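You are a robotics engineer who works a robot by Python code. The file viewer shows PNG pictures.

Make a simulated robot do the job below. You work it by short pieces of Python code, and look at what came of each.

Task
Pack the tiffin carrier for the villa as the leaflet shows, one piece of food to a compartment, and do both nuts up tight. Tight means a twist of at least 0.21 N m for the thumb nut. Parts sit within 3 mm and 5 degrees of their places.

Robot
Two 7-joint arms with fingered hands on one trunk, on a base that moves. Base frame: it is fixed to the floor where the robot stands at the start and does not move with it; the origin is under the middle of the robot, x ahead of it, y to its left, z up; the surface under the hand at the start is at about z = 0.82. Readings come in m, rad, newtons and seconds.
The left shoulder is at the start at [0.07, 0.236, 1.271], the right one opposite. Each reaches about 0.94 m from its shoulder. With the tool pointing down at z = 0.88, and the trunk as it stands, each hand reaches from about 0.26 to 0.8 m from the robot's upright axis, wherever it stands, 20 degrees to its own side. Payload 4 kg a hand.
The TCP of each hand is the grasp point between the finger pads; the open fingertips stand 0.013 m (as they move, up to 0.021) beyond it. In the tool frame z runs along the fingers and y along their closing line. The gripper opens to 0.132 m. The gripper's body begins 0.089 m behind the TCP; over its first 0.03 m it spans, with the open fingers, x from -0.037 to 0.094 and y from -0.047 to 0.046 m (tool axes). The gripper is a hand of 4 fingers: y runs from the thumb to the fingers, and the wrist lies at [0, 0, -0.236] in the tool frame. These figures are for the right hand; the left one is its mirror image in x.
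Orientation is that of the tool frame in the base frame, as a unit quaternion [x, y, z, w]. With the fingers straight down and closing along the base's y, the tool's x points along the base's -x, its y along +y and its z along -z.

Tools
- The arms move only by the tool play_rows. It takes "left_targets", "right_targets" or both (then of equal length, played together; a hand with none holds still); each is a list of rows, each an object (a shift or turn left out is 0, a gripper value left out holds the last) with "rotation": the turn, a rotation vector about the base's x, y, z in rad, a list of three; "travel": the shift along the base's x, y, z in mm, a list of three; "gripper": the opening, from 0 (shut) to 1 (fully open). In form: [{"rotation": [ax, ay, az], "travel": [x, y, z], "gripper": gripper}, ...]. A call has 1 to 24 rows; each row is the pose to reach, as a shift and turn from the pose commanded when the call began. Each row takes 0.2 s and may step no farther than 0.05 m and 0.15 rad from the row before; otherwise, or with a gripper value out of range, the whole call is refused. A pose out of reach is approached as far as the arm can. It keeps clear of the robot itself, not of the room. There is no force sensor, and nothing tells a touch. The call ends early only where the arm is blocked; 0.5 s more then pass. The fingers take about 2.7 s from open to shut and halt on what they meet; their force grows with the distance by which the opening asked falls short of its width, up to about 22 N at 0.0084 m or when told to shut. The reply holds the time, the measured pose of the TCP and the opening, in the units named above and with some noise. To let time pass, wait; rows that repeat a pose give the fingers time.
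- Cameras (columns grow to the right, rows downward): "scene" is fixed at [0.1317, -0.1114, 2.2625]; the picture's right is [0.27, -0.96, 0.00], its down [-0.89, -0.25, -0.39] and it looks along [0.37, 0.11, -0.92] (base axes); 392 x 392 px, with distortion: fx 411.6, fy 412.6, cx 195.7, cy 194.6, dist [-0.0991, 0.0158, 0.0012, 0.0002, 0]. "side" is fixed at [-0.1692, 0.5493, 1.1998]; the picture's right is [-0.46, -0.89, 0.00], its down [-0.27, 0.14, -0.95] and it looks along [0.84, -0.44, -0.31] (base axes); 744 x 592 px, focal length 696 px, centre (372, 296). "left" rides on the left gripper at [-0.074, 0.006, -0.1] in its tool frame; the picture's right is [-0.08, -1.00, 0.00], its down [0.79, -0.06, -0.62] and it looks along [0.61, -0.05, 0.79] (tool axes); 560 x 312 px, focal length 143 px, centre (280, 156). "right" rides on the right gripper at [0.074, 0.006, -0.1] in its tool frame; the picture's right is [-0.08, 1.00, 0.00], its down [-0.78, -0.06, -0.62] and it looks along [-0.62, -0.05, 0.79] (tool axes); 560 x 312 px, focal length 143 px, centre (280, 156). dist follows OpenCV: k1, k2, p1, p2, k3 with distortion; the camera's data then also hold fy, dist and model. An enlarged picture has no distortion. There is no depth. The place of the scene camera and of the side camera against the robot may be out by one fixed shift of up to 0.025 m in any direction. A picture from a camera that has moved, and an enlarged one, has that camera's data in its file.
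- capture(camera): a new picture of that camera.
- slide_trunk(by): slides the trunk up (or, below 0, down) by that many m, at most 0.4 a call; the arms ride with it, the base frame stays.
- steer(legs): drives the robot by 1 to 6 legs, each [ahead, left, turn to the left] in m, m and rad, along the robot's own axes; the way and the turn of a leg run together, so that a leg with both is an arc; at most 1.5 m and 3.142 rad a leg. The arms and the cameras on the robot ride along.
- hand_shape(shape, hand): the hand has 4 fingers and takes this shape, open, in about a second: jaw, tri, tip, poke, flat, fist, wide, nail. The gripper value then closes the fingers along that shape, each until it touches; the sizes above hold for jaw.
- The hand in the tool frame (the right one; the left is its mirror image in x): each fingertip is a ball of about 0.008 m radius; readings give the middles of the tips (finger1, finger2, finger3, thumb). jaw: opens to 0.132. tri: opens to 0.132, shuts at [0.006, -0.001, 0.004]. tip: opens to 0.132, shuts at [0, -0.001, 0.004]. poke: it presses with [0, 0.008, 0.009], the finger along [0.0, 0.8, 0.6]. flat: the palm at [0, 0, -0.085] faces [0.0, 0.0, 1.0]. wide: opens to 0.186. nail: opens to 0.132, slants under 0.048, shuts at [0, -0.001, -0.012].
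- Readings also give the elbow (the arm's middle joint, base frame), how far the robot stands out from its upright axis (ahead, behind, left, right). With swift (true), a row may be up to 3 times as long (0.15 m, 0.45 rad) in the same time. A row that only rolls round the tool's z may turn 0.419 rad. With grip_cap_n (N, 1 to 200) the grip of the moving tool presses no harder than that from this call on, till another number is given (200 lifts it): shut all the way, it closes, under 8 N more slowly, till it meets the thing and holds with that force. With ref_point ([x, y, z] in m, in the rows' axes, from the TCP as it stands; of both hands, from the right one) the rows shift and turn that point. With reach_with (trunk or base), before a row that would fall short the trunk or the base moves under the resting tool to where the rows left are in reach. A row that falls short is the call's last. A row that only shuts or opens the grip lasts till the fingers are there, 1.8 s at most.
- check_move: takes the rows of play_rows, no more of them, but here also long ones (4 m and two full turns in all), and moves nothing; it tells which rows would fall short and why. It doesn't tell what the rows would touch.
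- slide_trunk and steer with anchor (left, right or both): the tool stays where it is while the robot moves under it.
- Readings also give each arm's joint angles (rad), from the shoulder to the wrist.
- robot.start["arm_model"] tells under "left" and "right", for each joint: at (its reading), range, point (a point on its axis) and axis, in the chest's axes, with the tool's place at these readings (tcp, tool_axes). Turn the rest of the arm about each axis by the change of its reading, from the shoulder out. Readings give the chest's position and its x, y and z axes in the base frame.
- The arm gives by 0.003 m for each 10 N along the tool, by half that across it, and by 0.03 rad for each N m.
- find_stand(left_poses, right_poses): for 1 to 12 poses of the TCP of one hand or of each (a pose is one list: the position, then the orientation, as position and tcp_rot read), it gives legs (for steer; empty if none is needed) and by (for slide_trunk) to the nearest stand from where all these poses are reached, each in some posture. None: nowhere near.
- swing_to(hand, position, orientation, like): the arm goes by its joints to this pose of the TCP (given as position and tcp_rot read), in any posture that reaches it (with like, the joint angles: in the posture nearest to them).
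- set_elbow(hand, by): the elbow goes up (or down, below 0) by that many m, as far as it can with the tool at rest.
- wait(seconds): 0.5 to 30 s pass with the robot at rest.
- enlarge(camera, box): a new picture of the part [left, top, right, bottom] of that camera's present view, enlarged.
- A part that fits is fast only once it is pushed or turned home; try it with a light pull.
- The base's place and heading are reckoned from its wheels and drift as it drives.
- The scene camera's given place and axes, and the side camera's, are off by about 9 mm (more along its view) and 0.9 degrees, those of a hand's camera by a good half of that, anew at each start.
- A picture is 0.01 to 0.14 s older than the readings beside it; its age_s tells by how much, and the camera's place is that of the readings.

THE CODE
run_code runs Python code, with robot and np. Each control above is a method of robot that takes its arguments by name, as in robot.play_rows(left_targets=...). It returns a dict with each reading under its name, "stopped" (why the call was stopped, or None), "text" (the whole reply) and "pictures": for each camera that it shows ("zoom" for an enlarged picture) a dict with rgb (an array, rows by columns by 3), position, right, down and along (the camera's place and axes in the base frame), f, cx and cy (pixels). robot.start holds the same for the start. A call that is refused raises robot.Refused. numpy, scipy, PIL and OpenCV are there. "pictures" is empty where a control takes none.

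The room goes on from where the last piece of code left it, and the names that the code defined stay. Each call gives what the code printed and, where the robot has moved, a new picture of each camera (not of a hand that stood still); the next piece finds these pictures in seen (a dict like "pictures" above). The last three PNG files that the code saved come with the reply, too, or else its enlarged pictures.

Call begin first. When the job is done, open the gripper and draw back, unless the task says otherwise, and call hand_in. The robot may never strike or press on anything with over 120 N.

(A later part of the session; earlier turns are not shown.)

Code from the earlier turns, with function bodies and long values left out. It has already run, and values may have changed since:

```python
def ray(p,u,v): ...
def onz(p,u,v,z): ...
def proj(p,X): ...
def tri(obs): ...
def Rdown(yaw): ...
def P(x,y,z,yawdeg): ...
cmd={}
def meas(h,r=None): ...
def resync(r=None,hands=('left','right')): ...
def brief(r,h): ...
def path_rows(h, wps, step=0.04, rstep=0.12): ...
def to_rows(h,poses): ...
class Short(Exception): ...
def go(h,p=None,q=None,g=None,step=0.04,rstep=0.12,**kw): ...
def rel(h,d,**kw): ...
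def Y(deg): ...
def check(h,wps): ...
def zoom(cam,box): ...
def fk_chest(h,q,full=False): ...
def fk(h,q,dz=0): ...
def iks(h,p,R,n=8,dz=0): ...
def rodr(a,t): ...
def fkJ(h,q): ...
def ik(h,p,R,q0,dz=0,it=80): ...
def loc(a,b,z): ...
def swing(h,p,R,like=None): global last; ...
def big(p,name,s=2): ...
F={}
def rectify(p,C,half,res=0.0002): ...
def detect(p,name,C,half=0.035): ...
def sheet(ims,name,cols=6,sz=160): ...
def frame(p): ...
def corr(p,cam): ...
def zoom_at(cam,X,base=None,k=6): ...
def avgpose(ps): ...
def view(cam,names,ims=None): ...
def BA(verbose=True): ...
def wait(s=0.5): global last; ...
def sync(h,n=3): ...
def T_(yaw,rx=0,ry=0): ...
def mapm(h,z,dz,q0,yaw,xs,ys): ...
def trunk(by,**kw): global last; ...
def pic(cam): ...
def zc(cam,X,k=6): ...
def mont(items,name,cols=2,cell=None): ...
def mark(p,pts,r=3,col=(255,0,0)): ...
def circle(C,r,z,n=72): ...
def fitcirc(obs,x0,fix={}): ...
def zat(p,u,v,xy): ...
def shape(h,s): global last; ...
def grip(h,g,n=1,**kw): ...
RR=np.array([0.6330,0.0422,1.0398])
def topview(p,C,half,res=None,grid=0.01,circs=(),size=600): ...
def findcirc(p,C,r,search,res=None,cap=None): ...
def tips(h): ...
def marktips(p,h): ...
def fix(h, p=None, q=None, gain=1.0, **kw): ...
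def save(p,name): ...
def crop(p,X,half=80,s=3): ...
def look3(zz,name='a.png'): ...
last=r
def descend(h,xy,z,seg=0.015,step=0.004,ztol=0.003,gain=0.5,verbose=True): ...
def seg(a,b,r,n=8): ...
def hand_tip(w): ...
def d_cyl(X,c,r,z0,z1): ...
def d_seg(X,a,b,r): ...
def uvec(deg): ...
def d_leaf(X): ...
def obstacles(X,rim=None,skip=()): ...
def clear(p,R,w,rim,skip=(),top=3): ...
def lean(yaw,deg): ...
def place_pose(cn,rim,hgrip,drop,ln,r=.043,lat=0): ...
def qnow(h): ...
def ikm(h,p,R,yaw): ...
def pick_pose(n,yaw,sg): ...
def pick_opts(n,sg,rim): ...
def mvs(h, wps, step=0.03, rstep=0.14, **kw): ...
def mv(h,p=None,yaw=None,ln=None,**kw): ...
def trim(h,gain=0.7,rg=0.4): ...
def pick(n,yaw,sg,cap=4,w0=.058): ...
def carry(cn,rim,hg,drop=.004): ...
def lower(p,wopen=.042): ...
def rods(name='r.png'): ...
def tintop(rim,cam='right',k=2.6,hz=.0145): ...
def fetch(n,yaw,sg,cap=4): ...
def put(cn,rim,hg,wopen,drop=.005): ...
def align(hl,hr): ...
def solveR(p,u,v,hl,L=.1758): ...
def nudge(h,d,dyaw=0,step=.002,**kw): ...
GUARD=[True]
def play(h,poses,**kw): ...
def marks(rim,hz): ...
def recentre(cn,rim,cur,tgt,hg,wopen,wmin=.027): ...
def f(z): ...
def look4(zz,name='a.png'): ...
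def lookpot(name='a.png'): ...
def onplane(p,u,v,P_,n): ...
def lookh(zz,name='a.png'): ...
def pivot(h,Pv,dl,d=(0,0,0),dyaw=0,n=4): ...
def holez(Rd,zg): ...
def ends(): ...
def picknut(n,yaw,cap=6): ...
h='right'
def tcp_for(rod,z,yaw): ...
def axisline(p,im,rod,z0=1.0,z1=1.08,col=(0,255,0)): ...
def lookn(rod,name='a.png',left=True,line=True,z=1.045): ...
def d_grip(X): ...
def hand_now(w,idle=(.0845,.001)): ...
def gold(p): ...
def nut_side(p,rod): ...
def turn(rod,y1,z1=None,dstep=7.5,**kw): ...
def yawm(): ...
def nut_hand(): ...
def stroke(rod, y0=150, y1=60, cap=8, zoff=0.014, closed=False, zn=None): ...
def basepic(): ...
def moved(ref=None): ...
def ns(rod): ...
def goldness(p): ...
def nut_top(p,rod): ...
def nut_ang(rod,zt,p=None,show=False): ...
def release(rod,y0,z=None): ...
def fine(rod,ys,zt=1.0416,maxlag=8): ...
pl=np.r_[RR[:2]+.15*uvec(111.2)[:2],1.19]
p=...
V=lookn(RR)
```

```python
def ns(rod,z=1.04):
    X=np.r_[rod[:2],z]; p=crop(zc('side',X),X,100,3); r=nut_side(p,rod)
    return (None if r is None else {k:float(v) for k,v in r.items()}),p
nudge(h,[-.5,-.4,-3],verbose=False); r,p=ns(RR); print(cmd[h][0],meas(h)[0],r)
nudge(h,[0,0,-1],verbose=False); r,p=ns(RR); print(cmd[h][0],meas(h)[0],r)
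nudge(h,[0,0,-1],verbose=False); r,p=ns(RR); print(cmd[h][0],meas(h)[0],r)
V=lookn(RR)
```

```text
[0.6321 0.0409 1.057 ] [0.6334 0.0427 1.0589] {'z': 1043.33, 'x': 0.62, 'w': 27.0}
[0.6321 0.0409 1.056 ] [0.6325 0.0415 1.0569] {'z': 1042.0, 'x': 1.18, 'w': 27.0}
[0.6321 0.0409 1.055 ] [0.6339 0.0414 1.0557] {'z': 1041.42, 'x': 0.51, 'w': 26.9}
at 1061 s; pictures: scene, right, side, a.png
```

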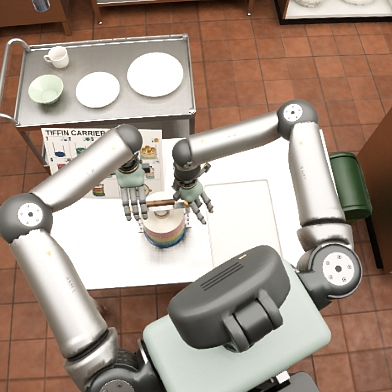

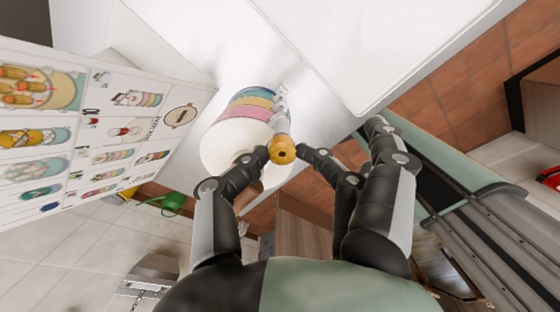

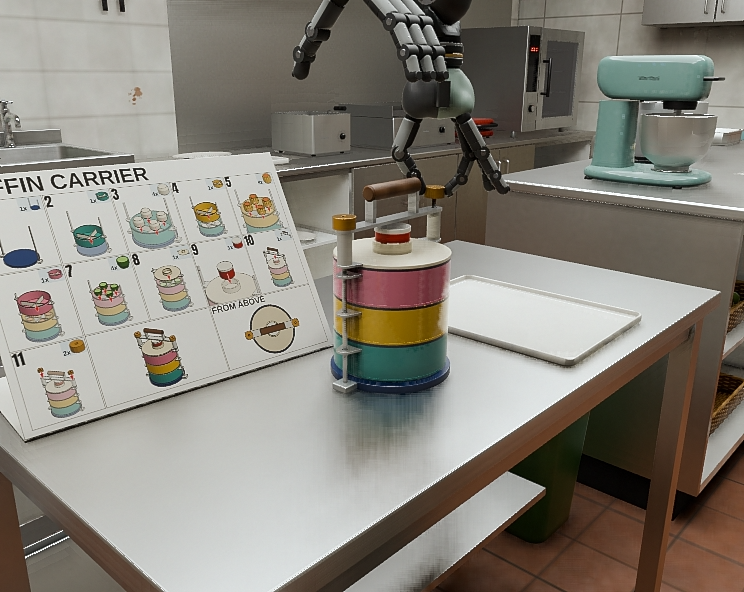

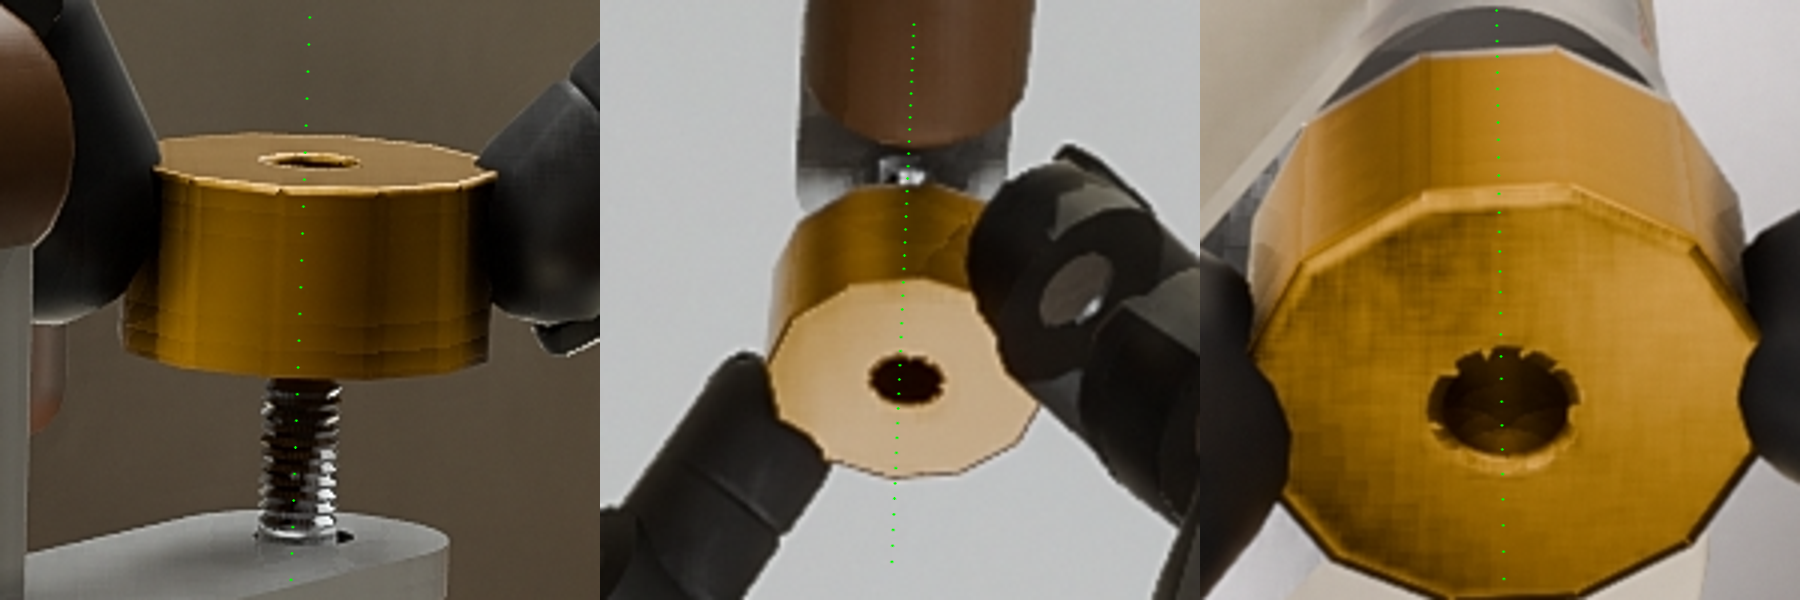

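```python
zprev=r['z']; stall=0
for i in range(13):
    nudge(h,[0,0,-1],verbose=False); r,p=ns(RR); print(cmd[h][0],meas(h)[0],r,last['right_fingertips'][1::2])
    stall=stall+1 if zprev-r['z']<.4 else 0
    if stall>=2 or zprev-r['z']<.1: break
    zprev=r['z']
V=lookn(RR,z=1.038)
```

```text
[0.6321 0.0409 1.054 ] [0.6328 0.0413 1.054 ] {'z': 1040.46, 'x': 0.72, 'w': 27.0} [[0.0006, 0.0188, 0.005], [-0.0002, -0.0201, 0.0023]]
[0.6321 0.0409 1.053 ] [0.6329 0.0413 1.054 ] {'z': 1039.79, 'x': 0.68, 'w': 26.9} [[0.0006, 0.0188, 0.005], [-0.0002, -0.0201, 0.0023]]
[0.6321 0.0409 1.052 ] [0.6318 0.0425 1.0528] {'z': 1039.66, 'x': 0.54, 'w': 27.1} [[0.0006, 0.0188, 0.005], [-0.0002, -0.0201, 0.0023]]
[0.6321 0.0409 1.051 ] [0.6317 0.0412 1.0527] {'z': 1038.48, 'x': 0.42, 'w': 27.0} [[0.0006, 0.0188, 0.005], [-0.0002, -0.0201, 0.0023]]
[0.6321 0.0409 1.05  ] [0.6339 0.0429 1.0507] {'z': 1037.31, 'x': 0.46, 'w': 27.0} [[0.0006, 0.0188, 0.005], [-0.0002, -0.0201, 0.0023]]
[0.6321 0.0409 1.049 ] [0.6327 0.042  1.0495] {'z': 1035.58, 'x': 0.64, 'w': 27.0} [[0.0006, 0.0188, 0.005], [-0.0002, -0.0201, 0.0023]]
[0.6321 0.0409 1.048 ] [0.6327 0.042  1.0494] {'z': 1035.14, 'x': 0.36, 'w': 26.9} [[0.0006, 0.0188, 0.005], [-0.0002, -0.0201, 0.0023]]
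[0.6321 0.0409 1.047 ] [0.6324 0.0413 1.0482] {'z': 1034.19, 'x': 0.54, 'w': 27.0} [[0.0, 0.0186, 0.0048], [-0.0003, -0.0207, 0.0041]]
[0.6321 0.0409 1.046 ] [0.6333 0.0421 1.0468] {'z': 1034.04, 'x': 0.62, 'w': 26.9} [[0.0, 0.0186, 0.0048], [-0.0003, -0.0207, 0.0041]]
[0.6321 0.0409 1.045 ] [0.6328 0.0412 1.0458] {'z': 1030.93, 'x': 0.61, 'w': 26.9} [[0.0, 0.0186, 0.0048], [-0.0003, -0.0207, 0.0041]]
[0.6321 0.0409 1.044 ] [0.6327 0.0412 1.0454] {'z': 1030.91, 'x': 0.62, 'w': 26.9} [[0.0, 0.0186, 0.0048], [-0.0003, -0.0207, 0.0041]]
at 1066 s; pictures: scene, right, side, a.png
```

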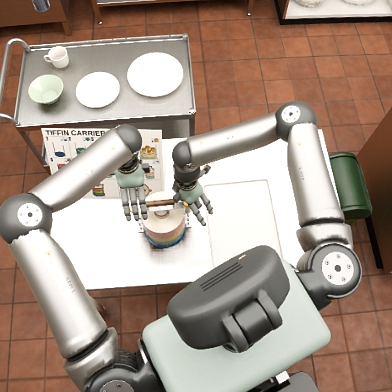

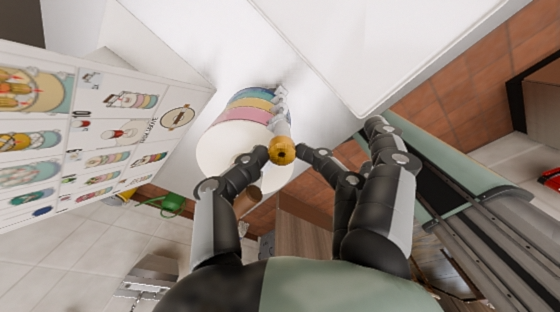

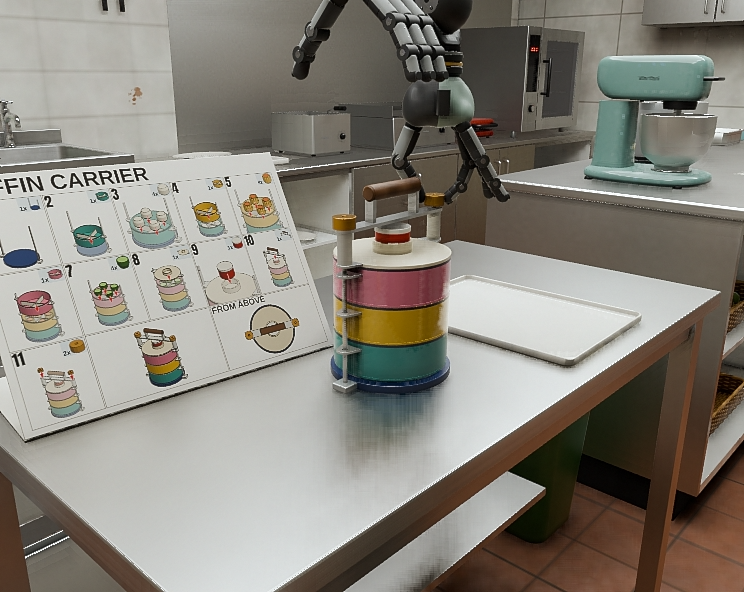

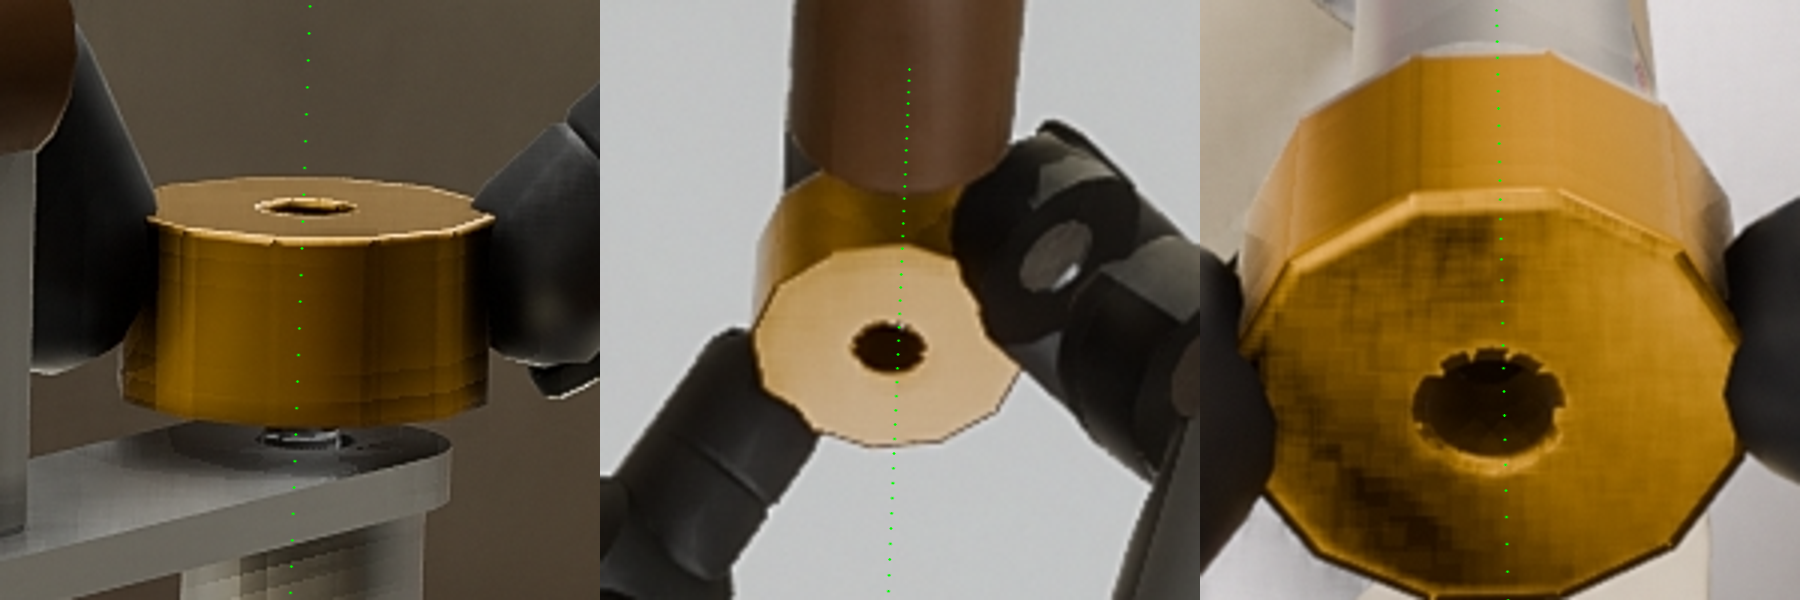

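```python
OFF=np.array([-.0002,-.0002,0])
def ns(rod,z=1.035):
    X=np.r_[rod[:2],z]; p=crop(zc('side',X),X,100,3); r=nut_side(p,rod)
    r=None if r is None else {k:float(v) for k,v in r.items()}
    try:
        if r: r['top']=nut_top(p,rod)
    except Exception: pass
    return r,p
print(ns(RR)[0])
turn(RR,155,1.0445)
r,a,p=stroke(RR,155,65,closed=True); print(moved())
ims=[a]
for i in range(2):
    r,a,p=stroke(RR,155,65); print(moved()); ims.append(a)
mont(ims+[p],'a.png',4)
```

```text
{'z': 1030.92, 'x': 0.58, 'w': 26.9, 'top': 1045.297}
w 0.0211 yaw end 64.68 tips [-0.0003, 0.0191, 0.0049] [0.0, -0.0197, 0.0035] idle y 0.0781 0.0865 {'z': 1030.78, 'x': 0.54, 'w': 26.7, 'top': 1045.074}
[(0, 0, 0.99), (0, 0, 1.0)]
w 0.0215 yaw end 64.84 tips [0.0002, 0.0184, 0.0049] [0.0003, -0.0207, 0.0038] idle y 0.0773 0.077 {'z': 1030.57, 'x': 0.59, 'w': 26.6, 'top': 1044.817}
[(0, 0, 0.99), (0, 0, 1.0)]
w 0.0223 yaw end 64.93 tips [-0.0007, 0.0193, 0.0046] [0.0002, -0.0203, 0.0032] idle y 0.0786 0.0812 {'z': 1030.3, 'x': 0.55, 'w': 26.6, 'top': 1044.505}
[(0, 0, 0.99), (0, 0, 1.0)]
at 1091 s; pictures: scene, right, side
```

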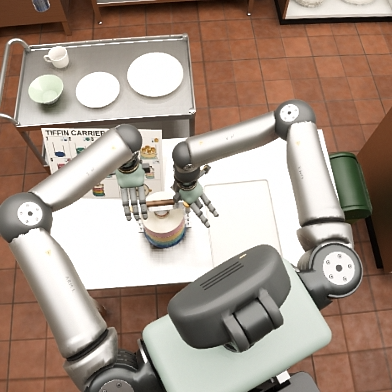

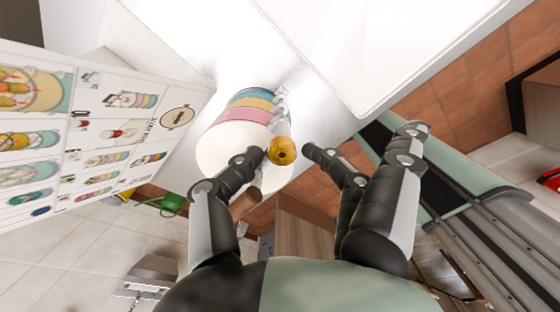

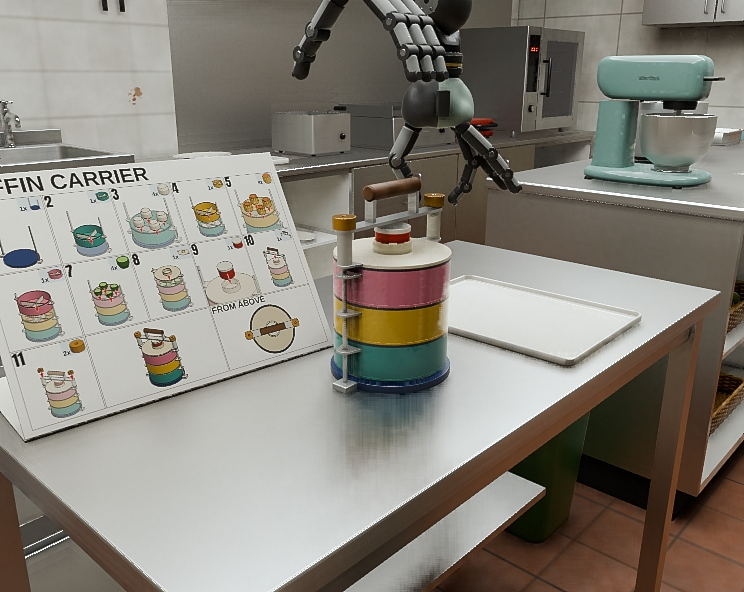

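```python
zp=r['top']
for i in range(12):
    if cmd[h][0][2]<1.0420: cmd[h][0][2]=1.0420
    r,a,p=stroke(RR,155,65); m_=moved()
    if zp-r['top']<.15 or r['top']<1041.65 or max(abs(m_[0][0]),abs(m_[1][0]))>2: break
    zp=r['top']
print(m_); mont([a,p],'c.png',2)
```

```text
w 0.0223 yaw end 64.84 tips [-0.0005, 0.0182, 0.0051] [-0.0001, -0.02, 0.0036] idle y 0.0885 0.0782 {'z': 1030.0, 'x': 0.48, 'w': 26.6, 'top': 1044.222}
w 0.0205 yaw end 64.68 tips [0.0005, 0.0176, 0.0049] [-0.0009, -0.0211, 0.003] idle y 0.0783 0.078 {'z': 1029.77, 'x': 0.48, 'w': 26.6, 'top': 1044.012}
w 0.0221 yaw end 64.58 tips [-0.0003, 0.0182, 0.005] [0.0, -0.0212, 0.0033] idle y 0.0836 0.0784 {'z': 1029.64, 'x': 0.46, 'w': 26.6, 'top': 1043.766}
w 0.0212 yaw end 64.68 tips [-0.0004, 0.0193, 0.0047] [-0.0008, -0.0203, 0.0043] idle y 0.0778 0.0767 {'z': 1029.36, 'x': 0.45, 'w': 26.6, 'top': 1043.531}
w 0.0222 yaw end 64.84 tips [-0.0005, 0.0181, 0.0055] [0.0002, -0.0205, 0.0033] idle y 0.0781 0.0786 {'z': 1029.06, 'x': 0.44, 'w': 26.6, 'top': 1043.291}
w 0.0219 yaw end 64.84 tips [-0.0008, 0.0178, 0.0052] [-0.0004, -0.021, 0.003] idle y 0.0793 0.0788 {'z': 1028.75, 'x': 0.45, 'w': 26.6, 'top': 1043.066}
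w 0.0215 yaw end 64.68 tips [0.0005, 0.0181, 0.0045] [0.0, -0.0212, 0.0032] idle y 0.0772 0.0781 {'z': 1028.46, 'x': 0.44, 'w': 26.6, 'top': 1042.826}
w 0.0248 yaw end 64.68 tips [-0.0008, 0.0175, 0.0052] [0.0004, -0.0199, 0.003] idle y 0.077 0.0761 {'z': 1028.22, 'x': 0.48, 'w': 26.6, 'top': 1042.587}
w 0.0225 yaw end 64.68 tips [0.0001, 0.0189, 0.005] [-0.0003, -0.0212, 0.0031] idle y 0.0871 0.0782 {'z': 1028.04, 'x': 0.45, 'w': 26.5, 'top': 1042.343}
w 0.0245 yaw end 64.68 tips [-0.0004, 0.0186, 0.005] [0.0, -0.0206, 0.0029] idle y 0.0787 0.0843 {'z': 1027.81, 'x': 0.49, 'w': 26.6, 'top': 1042.076}
w 0.0249 yaw end 64.93 tips [0.0003, 0.0172, 0.0052] [-0.0004, -0.021, 0.0029] idle y 0.0777 0.0824 {'z': 1027.58, 'x': 0.45, 'w': 26.6, 'top': 1041.733}
w 0.0241 yaw end 64.93 tips [-0.0005, 0.0176, 0.004] [0.0005, -0.0197, 0.0029] idle y 0.0819 0.0846 {'z': 1027.34, 'x': 0.43, 'w': 26.6, 'top': 1041.536}
[(0, 0, 0.99), (0, 0, 1.0)]
at 1193 s; pictures: scene, right, side, c.png
```

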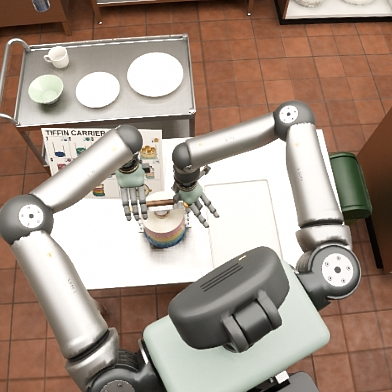

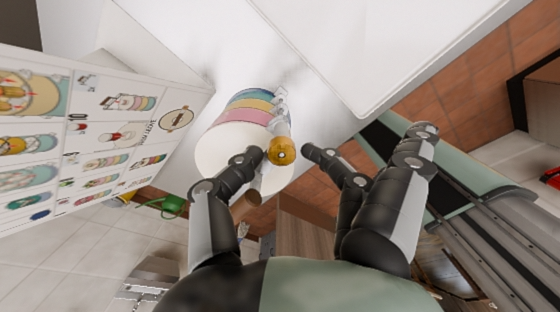

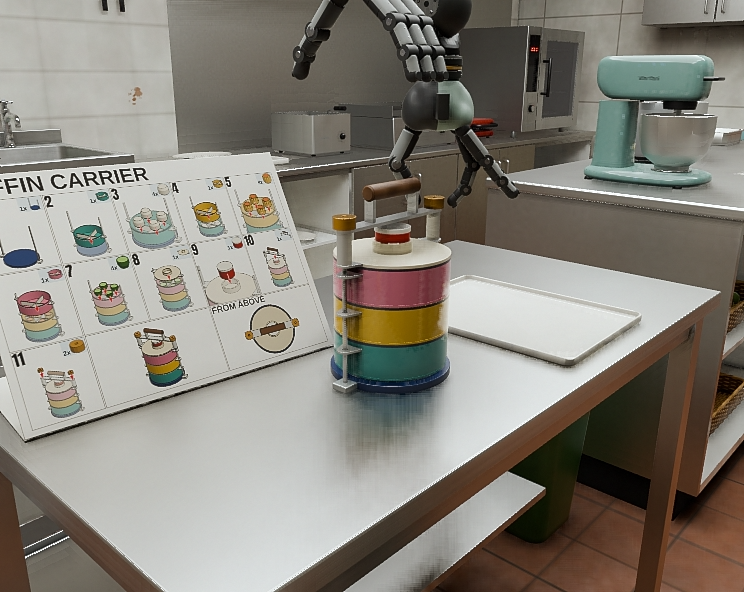

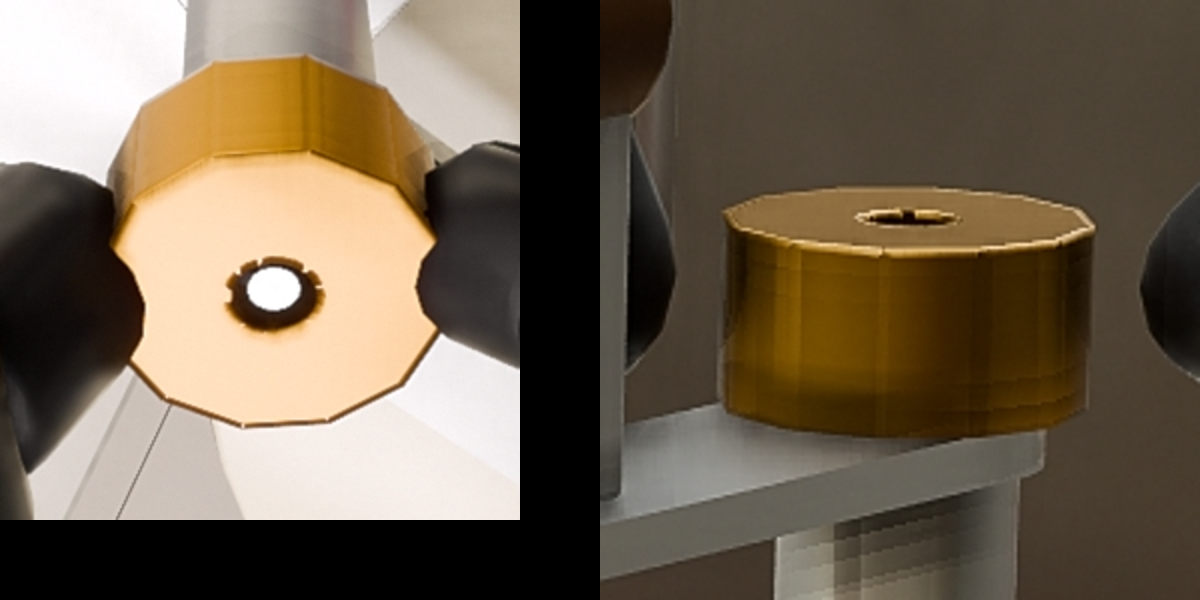

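```python
an=nut_ang(RR,1.0413); print(an); an=an[0]
for k in range(4):
    y0=120+an+1 if an>4 else 150+an+1
    turn(RR,y0,1.0422); grip(h,.1,2,grip_cap_n=8)
    ys=list(np.round(np.arange(y0-1,72,-6),1)); o=fine(RR,ys,1.0412)
    a=nut_hand(); zt,an,p2=release(RR,145,1.0422)
    if len(o)<len(ys): break
mont([a,p2],'c.png',2)
```

```text
(np.float64(5.5), [-0.36, 1.56, 13.37], 0.026)
cmd 125.5 dyaw -0.27 nut 5.1 lag 0 fit 0.088 tipx -0.0001 -0.0003 w 0.0227 [(0, 0, 0.99), (0, 0, 1.0)]
cmd 119.5 dyaw -0.27 nut 0.4 lag 1.3 fit 0.638 tipx -0.0001 -0.0003 w 0.0223 [(0, 0, 0.99), (0, 0, 1.0)]
cmd 113.5 dyaw -0.34 nut 24.5 lag 1.5 fit 0.066 tipx -0.0001 -0.0003 w 0.0224 [(0, 0, 0.99), (0, 0, 1.0)]
cmd 107.5 dyaw -0.0 nut 18.2 lag 0.8 fit 0.09 tipx -0.0001 -0.0003 w 0.022 [(0, 0, 0.99), (0, 0, 1.0)]
cmd 101.5 dyaw -0.05 nut 12.4 lag 1.1 fit 0.221 tipx -0.0001 -0.0003 w 0.022 [(0, 0, 0.99), (0, 0, 1.0)]
cmd 95.5 dyaw -0.23 nut 6.9 lag 1.8 fit 0.737 tipx -0.0001 -0.0003 w 0.0219 [(0, 0, 0.99), (0, 0, 1.0)]
cmd 89.5 dyaw -0.31 nut 1.0 lag 1.9 fit 0.04 tipx -0.0001 -0.0003 w 0.0219 [(0, 0, 0.99), (0, 0, 1.0)]
cmd 83.5 dyaw -0.15 nut 25.4 lag 2.2 fit 0.578 tipx -0.0001 0.0007 w 0.0216 [(0, 0, 0.99), (0, 0, 1.0)]
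cmd 77.5 dyaw -0.25 nut 19.5 lag 2.4 fit 0.714 tipx -0.0001 0.0007 w 0.0216 [(0, 0, 0.99), (0, 0, 1.0)]
top 1041.465 ang (np.float64(19.7), [-0.86, 1.06, 13.5], 0.05) [(0, 0, 0.99), (0, 0, 1.0)]
cmd 139.7 dyaw -0.05 nut 19.5 lag 0 fit 0.036 tipx 0.0002 -0.0004 w 0.0235 [(0, 0, 0.99), (0, 0, 1.0)]
cmd 133.7 dyaw -0.11 nut 16.1 lag 2.7 fit 0.045 tipx 0.0002 -0.0004 w 0.0232 [(0, 0, 0.99), (0, 0, 1.0)]
cmd 127.7 dyaw -0.06 nut 10.6 lag 3.1 fit 0.112 tipx 0.0002 0.0005 w 0.0233 [(0, 0, 0.99), (0, 0, 1.0)]
cmd 121.7 dyaw -0.01 nut 6.0 lag 4.5 fit 0.053 tipx 0.0002 0.0005 w 0.0232 [(0, 0, 0.99), (0, 0, 1.0)]
cmd 115.7 dyaw 0.03 nut 1.2 lag 5.6 fit 0.266 tipx 0.0002 0.0005 w 0.0232 [(0, 0, 0.99), (0, 0, 1.0)]
cmd 109.7 dyaw 0.09 nut 28.3 lag 8.7 fit 0.055 tipx 0.0002 0.0005 w 0.0235 [(0, 0, 0.99), (0, 0, 1.0)]
top 1041.456 ang (np.float64(29.4), [-0.08, 0.36, 13.32], 0.035) [(0, 0, 0.99), (0, 0, 1.0)]
at 1213 s; pictures: scene, right, side, c.png
```

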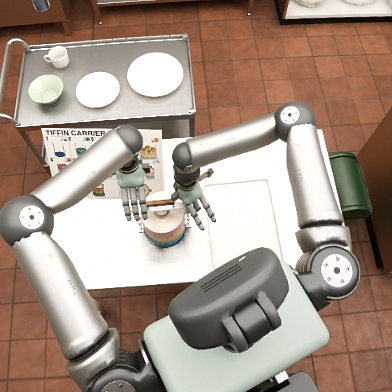

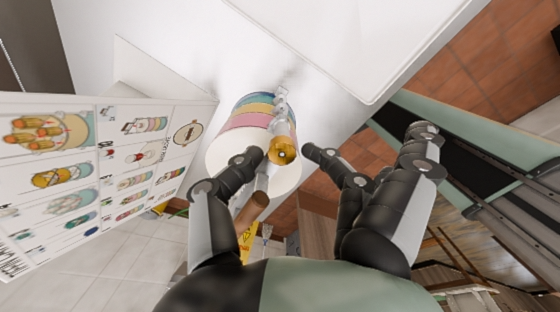

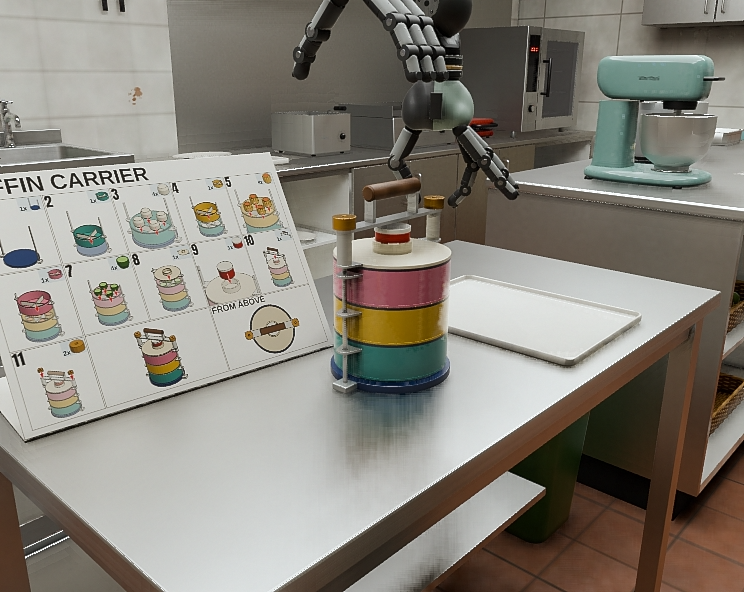

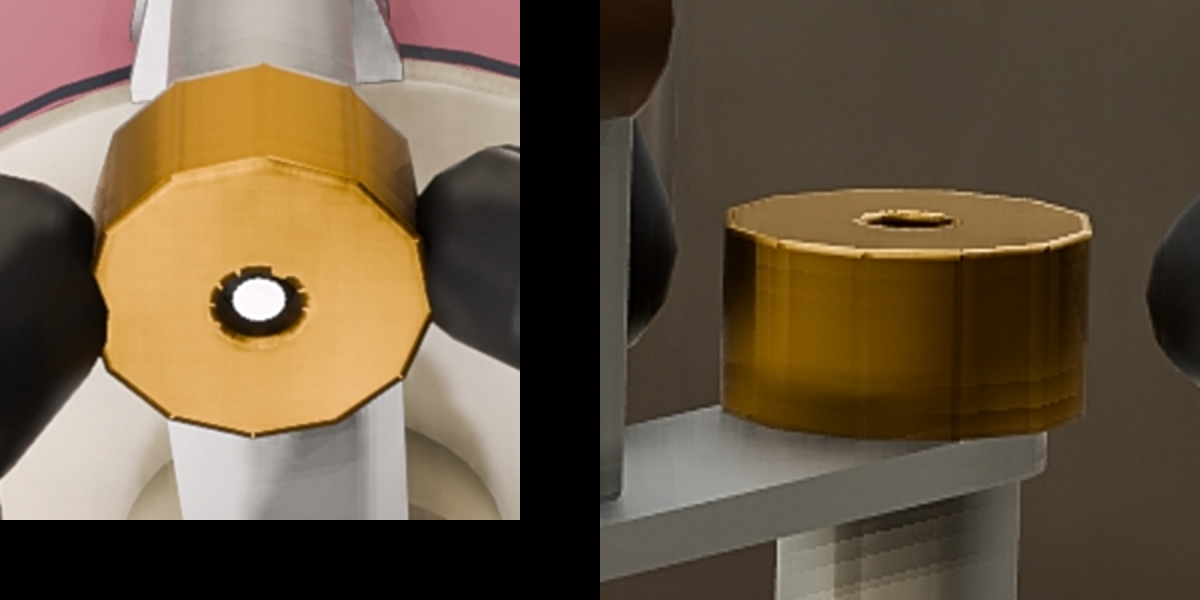

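```python
turn(RR,149.5,1.0418); grip(h,.1,2,grip_cap_n=14); print(last['right_grip_width'],last['right_fingertips'])
grip(h,0,3,grip_cap_n=200); print(last['right_grip_width'],last['right_fingertips'],brief(last,h),moved())
a=nut_hand(); r,p=ns(RR); mont([a,p],'c.png',2)
```

```text
0.0201 [[0.0227, 0.0885, -0.0025], [0.0011, 0.0178, 0.0048], [-0.0231, 0.0884, -0.0019], [0.0009, -0.0199, 0.0028]]
0.0202 [[0.0232, 0.0779, 0.0033], [0.0011, 0.0178, 0.0048], [-0.0223, 0.0804, 0.0026], [0.0009, -0.0199, 0.0028]] t=1216.5 right p=[0.6319 0.0427 1.0403] rpy=[  0.2   -0.3  148.93] w=0.0202 q=[ 1.735  0.424 -2.087  1.785 -1.098  0.054 -0.532] stop=None [(0, 0, 0.99), (0, 0, 1.0)]
at 1217 s; pictures: scene, right, side, c.png
```

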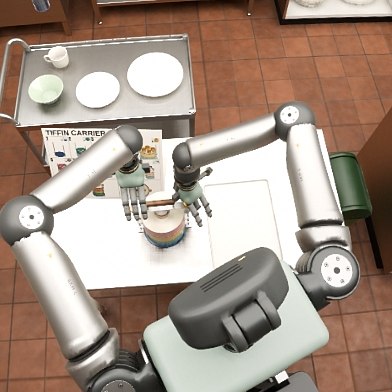

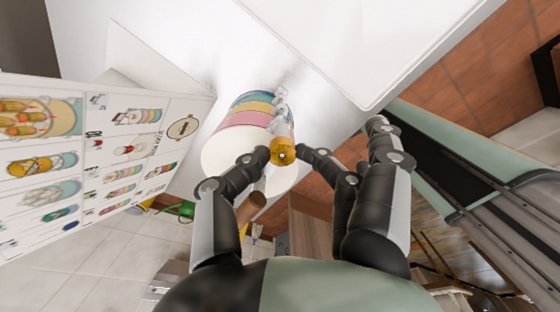

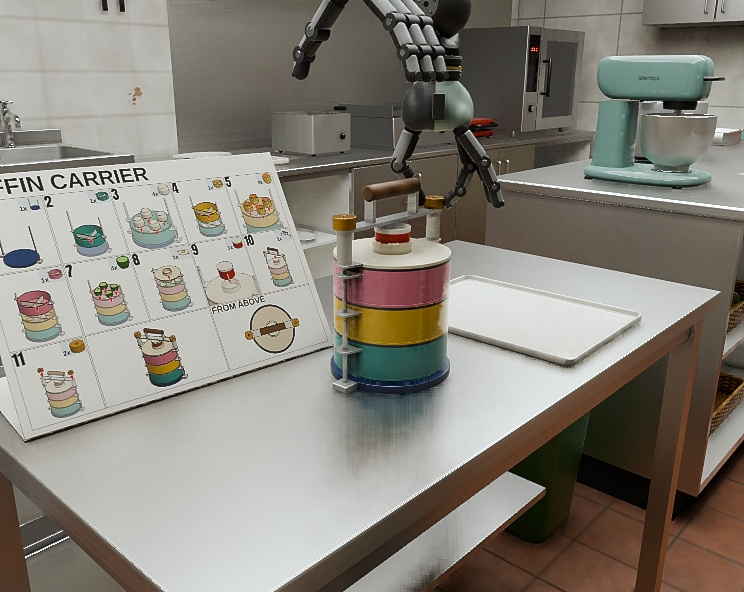

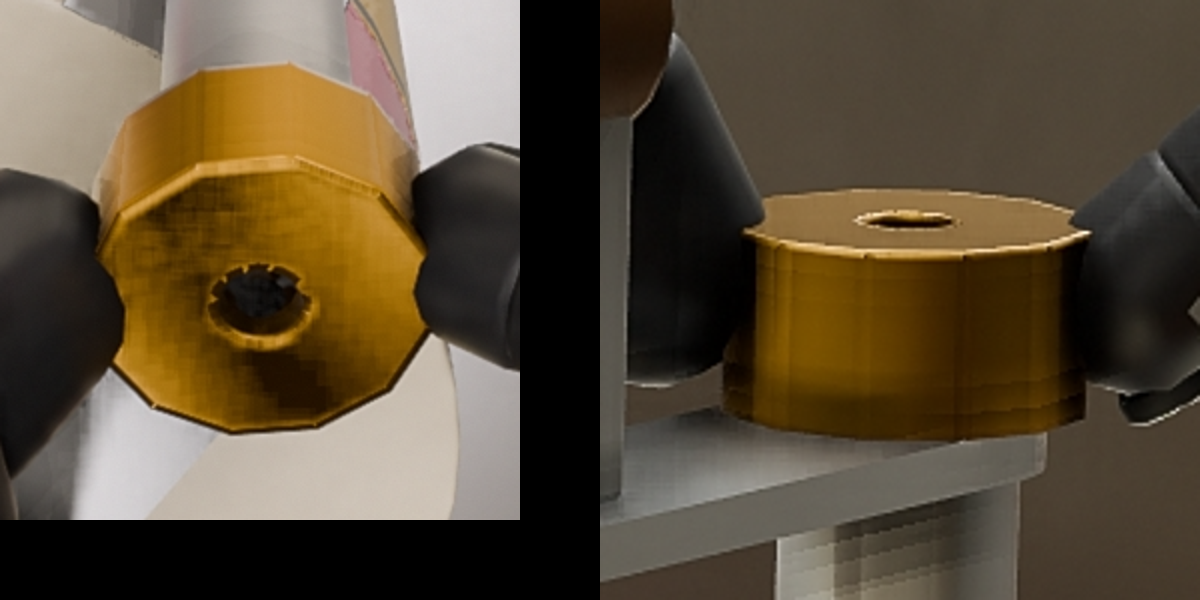

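```python
o=fine(RR,list(np.arange(148,90,-3.)),1.0412,maxlag=20)
a=nut_hand(); r,p=ns(RR); mont([a,p],'c.png',2)
```

```text
cmd 148.0 dyaw -0.05 nut 29.5 lag 0 fit 0.047 tipx 0.0001 0.0009 w 0.0201 [(0, 0, 0.99), (0, 0, 1.0)]
cmd 145.0 dyaw 0.09 nut 27.7 lag 1.1 fit 0.191 tipx 0.0001 0.0009 w 0.0201 [(0, 0, 0.99), (0, 0, 1.0)]
cmd 142.0 dyaw 0.19 nut 25.1 lag 1.4 fit 0.333 tipx 0.0001 0.0009 w 0.0201 [(0, 0, 0.99), (0, 0, 1.0)]
cmd 139.0 dyaw 0.14 nut 22.1 lag 1.4 fit 0.287 tipx 0.0001 0.0009 w 0.0201 [(0, 0, 0.99), (0, 0, 1.0)]
cmd 136.0 dyaw 0.21 nut 19.1 lag 1.3 fit 0.253 tipx 0.0001 0.0009 w 0.0201 [(0, 0, 0.99), (0, 0, 1.0)]
cmd 133.0 dyaw 0.23 nut 16.9 lag 2.1 fit 0.278 tipx 0.0001 0.0009 w 0.0201 [(0, 0, 0.99), (0, 0, 1.0)]
cmd 130.0 dyaw 0.05 nut 13.3 lag 1.7 fit 0.348 tipx 0.0001 0.0009 w 0.0201 [(0, 0, 0.99), (0, 0, 1.0)]
cmd 127.0 dyaw 0.28 nut 10.4 lag 1.6 fit 0.281 tipx 0.0001 0.0009 w 0.0201 [(0, 0, 0.99), (0, 0, 1.0)]
cmd 124.0 dyaw 0.05 nut 7.6 lag 2.0 fit 0.06 tipx 0.0001 0.0009 w 0.02 [(0, 0, 0.99), (0, 0, 1.0)]
cmd 121.0 dyaw 0.33 nut 5.2 lag 2.3 fit 0.502 tipx 0.0001 0.0009 w 0.02 [(0, 0, 0.99), (0, 0, 1.0)]
cmd 118.0 dyaw 0.25 nut 1.9 lag 2.1 fit 0.426 tipx 0.0001 0.0009 w 0.02 [(0, 0, 0.99), (0, 0, 1.0)]
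cmd 115.0 dyaw 0.0 nut 28.2 lag 1.6 fit 0.298 tipx -0.0001 0.0009 w 0.02 [(0, 0, 0.99), (0, 0, 1.0)]
cmd 112.0 dyaw 0.17 nut 25.6 lag 1.9 fit 0.468 tipx -0.0001 0.0009 w 0.02 [(0, 0, 0.99), (0, 0, 1.0)]
cmd 109.0 dyaw 0.12 nut 22.6 lag 1.9 fit 0.445 tipx -0.0001 0.0009 w 0.02 [(0, 0, 0.99), (0, 0, 1.0)]
cmd 106.0 dyaw 0.26 nut 19.4 lag 1.6 fit 0.092 tipx -0.0001 -0.0004 w 0.0199 [(0, 0, 0.99), (0, 0, 1.0)]
cmd 103.0 dyaw 0.07 nut 16.5 lag 1.9 fit 0.485 tipx -0.0001 -0.0004 w 0.0199 [(0, 0, 0.99), (0, 0, 1.0)]
cmd 100.0 dyaw -0.02 nut 13.9 lag 2.4 fit 0.537 tipx -0.0001 -0.0004 w 0.0199 [(0, 0, 0.99), (0, 0, 1.0)]
cmd 97.0 dyaw 0.22 nut 11.2 lag 2.4 fit 0.514 tipx -0.0001 -0.0004 w 0.0199 [(0, 0, 0.99), (0, 0, 1.0)]
cmd 94.0 dyaw 0.3 nut 8.2 lag 2.4 fit 0.547 tipx -0.0001 -0.0004 w 0.0199 [(0, 0, 0.99), (0, 0, 1.0)]
cmd 91.0 dyaw 0.3 nut 6.1 lag 3.3 fit 0.648 tipx -0.0001 -0.0004 w 0.0199 [(0, 0, 0.99), (0, 0, 1.0)]
at 1226 s; pictures: scene, right, side, c.png
```

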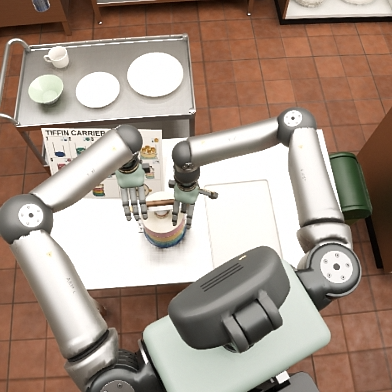

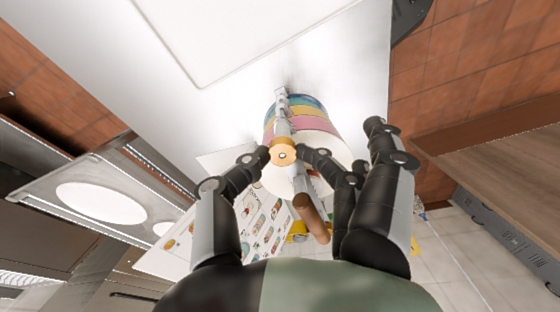

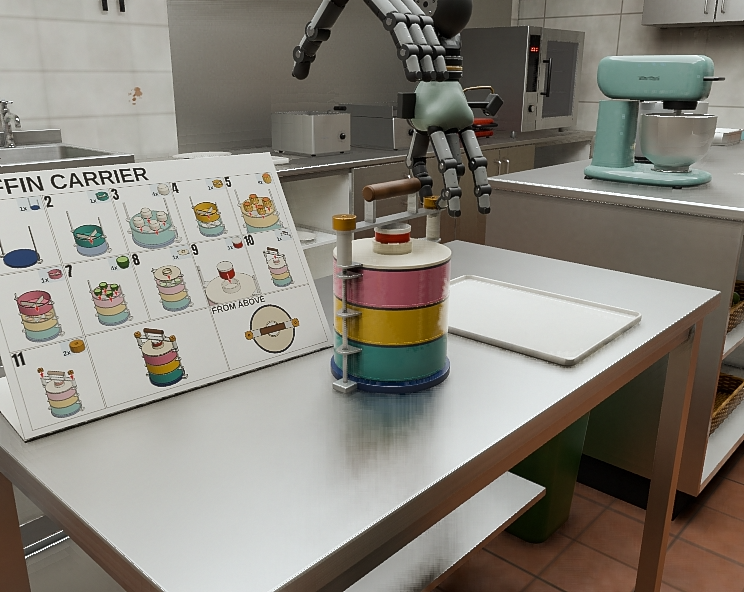

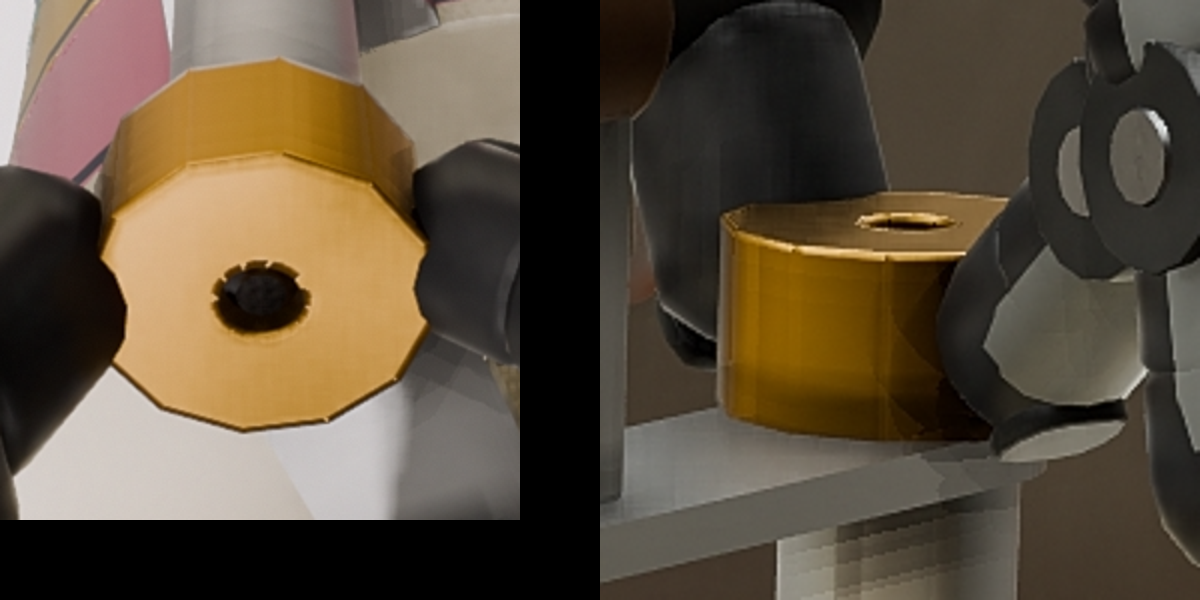

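```python
o=fine(RR,list(np.arange(88,71,-3.)),1.0412,maxlag=15)
zt,an,p2=release(RR,145,1.0418)
y0=120+an+1 if an>4 else 150+an+1
turn(RR,y0,1.0418); grip(h,.1,2,grip_cap_n=14); grip(h,0,2,grip_cap_n=200)
o=fine(RR,list(np.round(np.arange(y0-1,72,-3.),1)),1.0410,maxlag=20)
a=nut_hand(); r,p=ns(RR); mont([a,p2],'c.png',2)
```

```text
cmd 88.0 dyaw 0.06 nut 3.0 lag 0 fit 0.326 tipx -0.0001 -0.0004 w 0.0199 [(0, 0, 0.99), (0, 0, 1.0)]
cmd 85.0 dyaw 0.22 nut 0.4 lag 0.2 fit 0.752 tipx -0.0001 -0.0004 w 0.0199 [(0, 0, 0.99), (0, 0, 1.0)]
cmd 82.0 dyaw 0.13 nut 27.2 lag 0.1 fit 0.729 tipx -0.0001 -0.0004 w 0.0199 [(0, 0, 0.99), (0, 0, 1.0)]
cmd 79.0 dyaw 0.2 nut 24.2 lag 0.1 fit 1.068 tipx -0.0001 -0.0004 w 0.0199 [(0, 0, 0.99), (0, 0, 1.0)]
cmd 76.0 dyaw 0.19 nut 20.5 lag -0.6 fit 0.747 tipx -0.0001 -0.0004 w 0.0202 [(0, 0, 0.99), (0, 0, 1.0)]
cmd 73.0 dyaw 0.07 nut 17.4 lag -0.6 fit 0.835 tipx -0.0001 -0.0004 w 0.0199 [(0, 0, 0.99), (0, 0, 1.0)]
top 1041.281 ang (np.float64(17.5), [-1.32, 0.44, 13.41], 0.051) [(0, 0, 0.99), (0, 0, 1.0)]
cmd 137.5 dyaw 0.3 nut 16.5 lag 0 fit 0.039 tipx 0.0 0.0001 w 0.0253 [(0, 0, 0.99), (0, 0, 1.0)]
cmd 134.5 dyaw 0.22 nut 17.3 lag 3.9 fit 0.04 tipx 0.0 0.0001 w 0.0247 [(0, 0, 0.99), (0, 0, 1.0)]
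cmd 131.5 dyaw 0.09 nut 15.8 lag 5.5 fit 0.041 tipx 0.0002 -0.0001 w 0.0238 [(0, 0, 0.99), (0, 0, 1.0)]
cmd 128.5 dyaw 0.06 nut 12.6 lag 5.3 fit 0.093 tipx 0.0002 -0.0001 w 0.0238 [(0, 0, 0.99), (0, 0, 1.0)]
cmd 125.5 dyaw 0.24 nut 9.9 lag 5.5 fit 0.323 tipx 0.0002 -0.0001 w 0.0238 [(0, 0, 0.99), (0, 0, 1.0)]
cmd 122.5 dyaw 0.11 nut 8.1 lag 6.8 fit 0.36 tipx 0.0002 -0.0001 w 0.0238 [(0, 0, 0.99), (0, 0, 1.0)]
cmd 119.5 dyaw 0.09 nut 6.4 lag 8.1 fit 0.057 tipx 0.0002 -0.0001 w 0.0238 [(0, 0, 0.99), (0, 0, 1.0)]
cmd 116.5 dyaw 0.16 nut 3.5 lag 8.1 fit 0.056 tipx 0.0002 -0.0001 w 0.0239 [(0, 0, 0.99), (0, 0, 1.0)]
cmd 113.5 dyaw 0.26 nut 1.3 lag 8.8 fit 0.058 tipx 0.0002 -0.0001 w 0.0239 [(0, 0, 0.99), (0, 0, 1.0)]
cmd 110.5 dyaw -0.14 nut 29.3 lag 10.2 fit 0.261 tipx 0.0 -0.0001 w 0.0238 [(0, 0, 0.99), (0, 0, 1.0)]
cmd 107.5 dyaw 0.16 nut 27.7 lag 11.3 fit 0.054 tipx -0.0003 -0.0001 w 0.0238 [(0, 0, 0.99), (0, 0, 1.0)]
cmd 104.5 dyaw 0.29 nut 25.5 lag 12.0 fit 0.48 tipx -0.0003 -0.0001 w 0.0234 [(0, 0, 0.99), (0, 0, 1.0)]
cmd 101.5 dyaw 0.11 nut 24.1 lag 13.8 fit 0.127 tipx -0.0003 0.0005 w 0.0233 [(0, 0, 0.99), (0, 0, 1.0)]
cmd 98.5 dyaw 0.1 nut 21.7 lag 14.4 fit 0.473 tipx -0.0003 0.0005 w 0.0233 [(0, 0, 0.99), (0, 0, 1.0)]
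cmd 95.5 dyaw 0.34 nut 19.4 lag 14.9 fit 0.228 tipx -0.0003 0.0005 w 0.023 [(0, 0, 0.99), (0, 0, 1.0)]
cmd 92.5 dyaw 0.09 nut 16.1 lag 14.8 fit 0.68 tipx -0.0003 0.0005 w 0.023 [(0, 0, 0.99), (0, 0, 1.0)]
cmd 89.5 dyaw 0.34 nut 13.7 lag 15.2 fit 0.551 tipx -0.0003 0.0005 w 0.023 [(0, 0, 0.99), (0, 0, 1.0)]
cmd 86.5 dyaw 0.26 nut 11.3 lag 15.8 fit 0.537 tipx -0.0003 0.0005 w 0.023 [(0, 0, 0.99), (0, 0, 1.0)]
cmd 83.5 dyaw 0.01 nut 9.0 lag 16.8 fit 0.343 tipx -0.0003 0.0005 w 0.0229 [(0, 0, 0.99), (0, 0, 1.0)]
cmd 80.5 dyaw 0.17 nut 6.8 lag 17.4 fit 0.453 tipx -0.0003 0.0005 w 0.0229 [(0, 0, 0.99), (0, 0, 1.0)]
cmd 77.5 dyaw 0.16 nut 4.2 lag 17.8 fit 0.671 tipx -0.0003 0.0005 w 0.0229 [(0, 0, 0.99), (0, 0, 1.0)]
cmd 74.5 dyaw 0.13 nut 1.1 lag 17.8 fit 0.998 tipx -0.0003 0.0005 w 0.0229 [(0, 0, 0.99), (0, 0, 1.0)]
at 1246 s; pictures: scene, right, side, c.png
```

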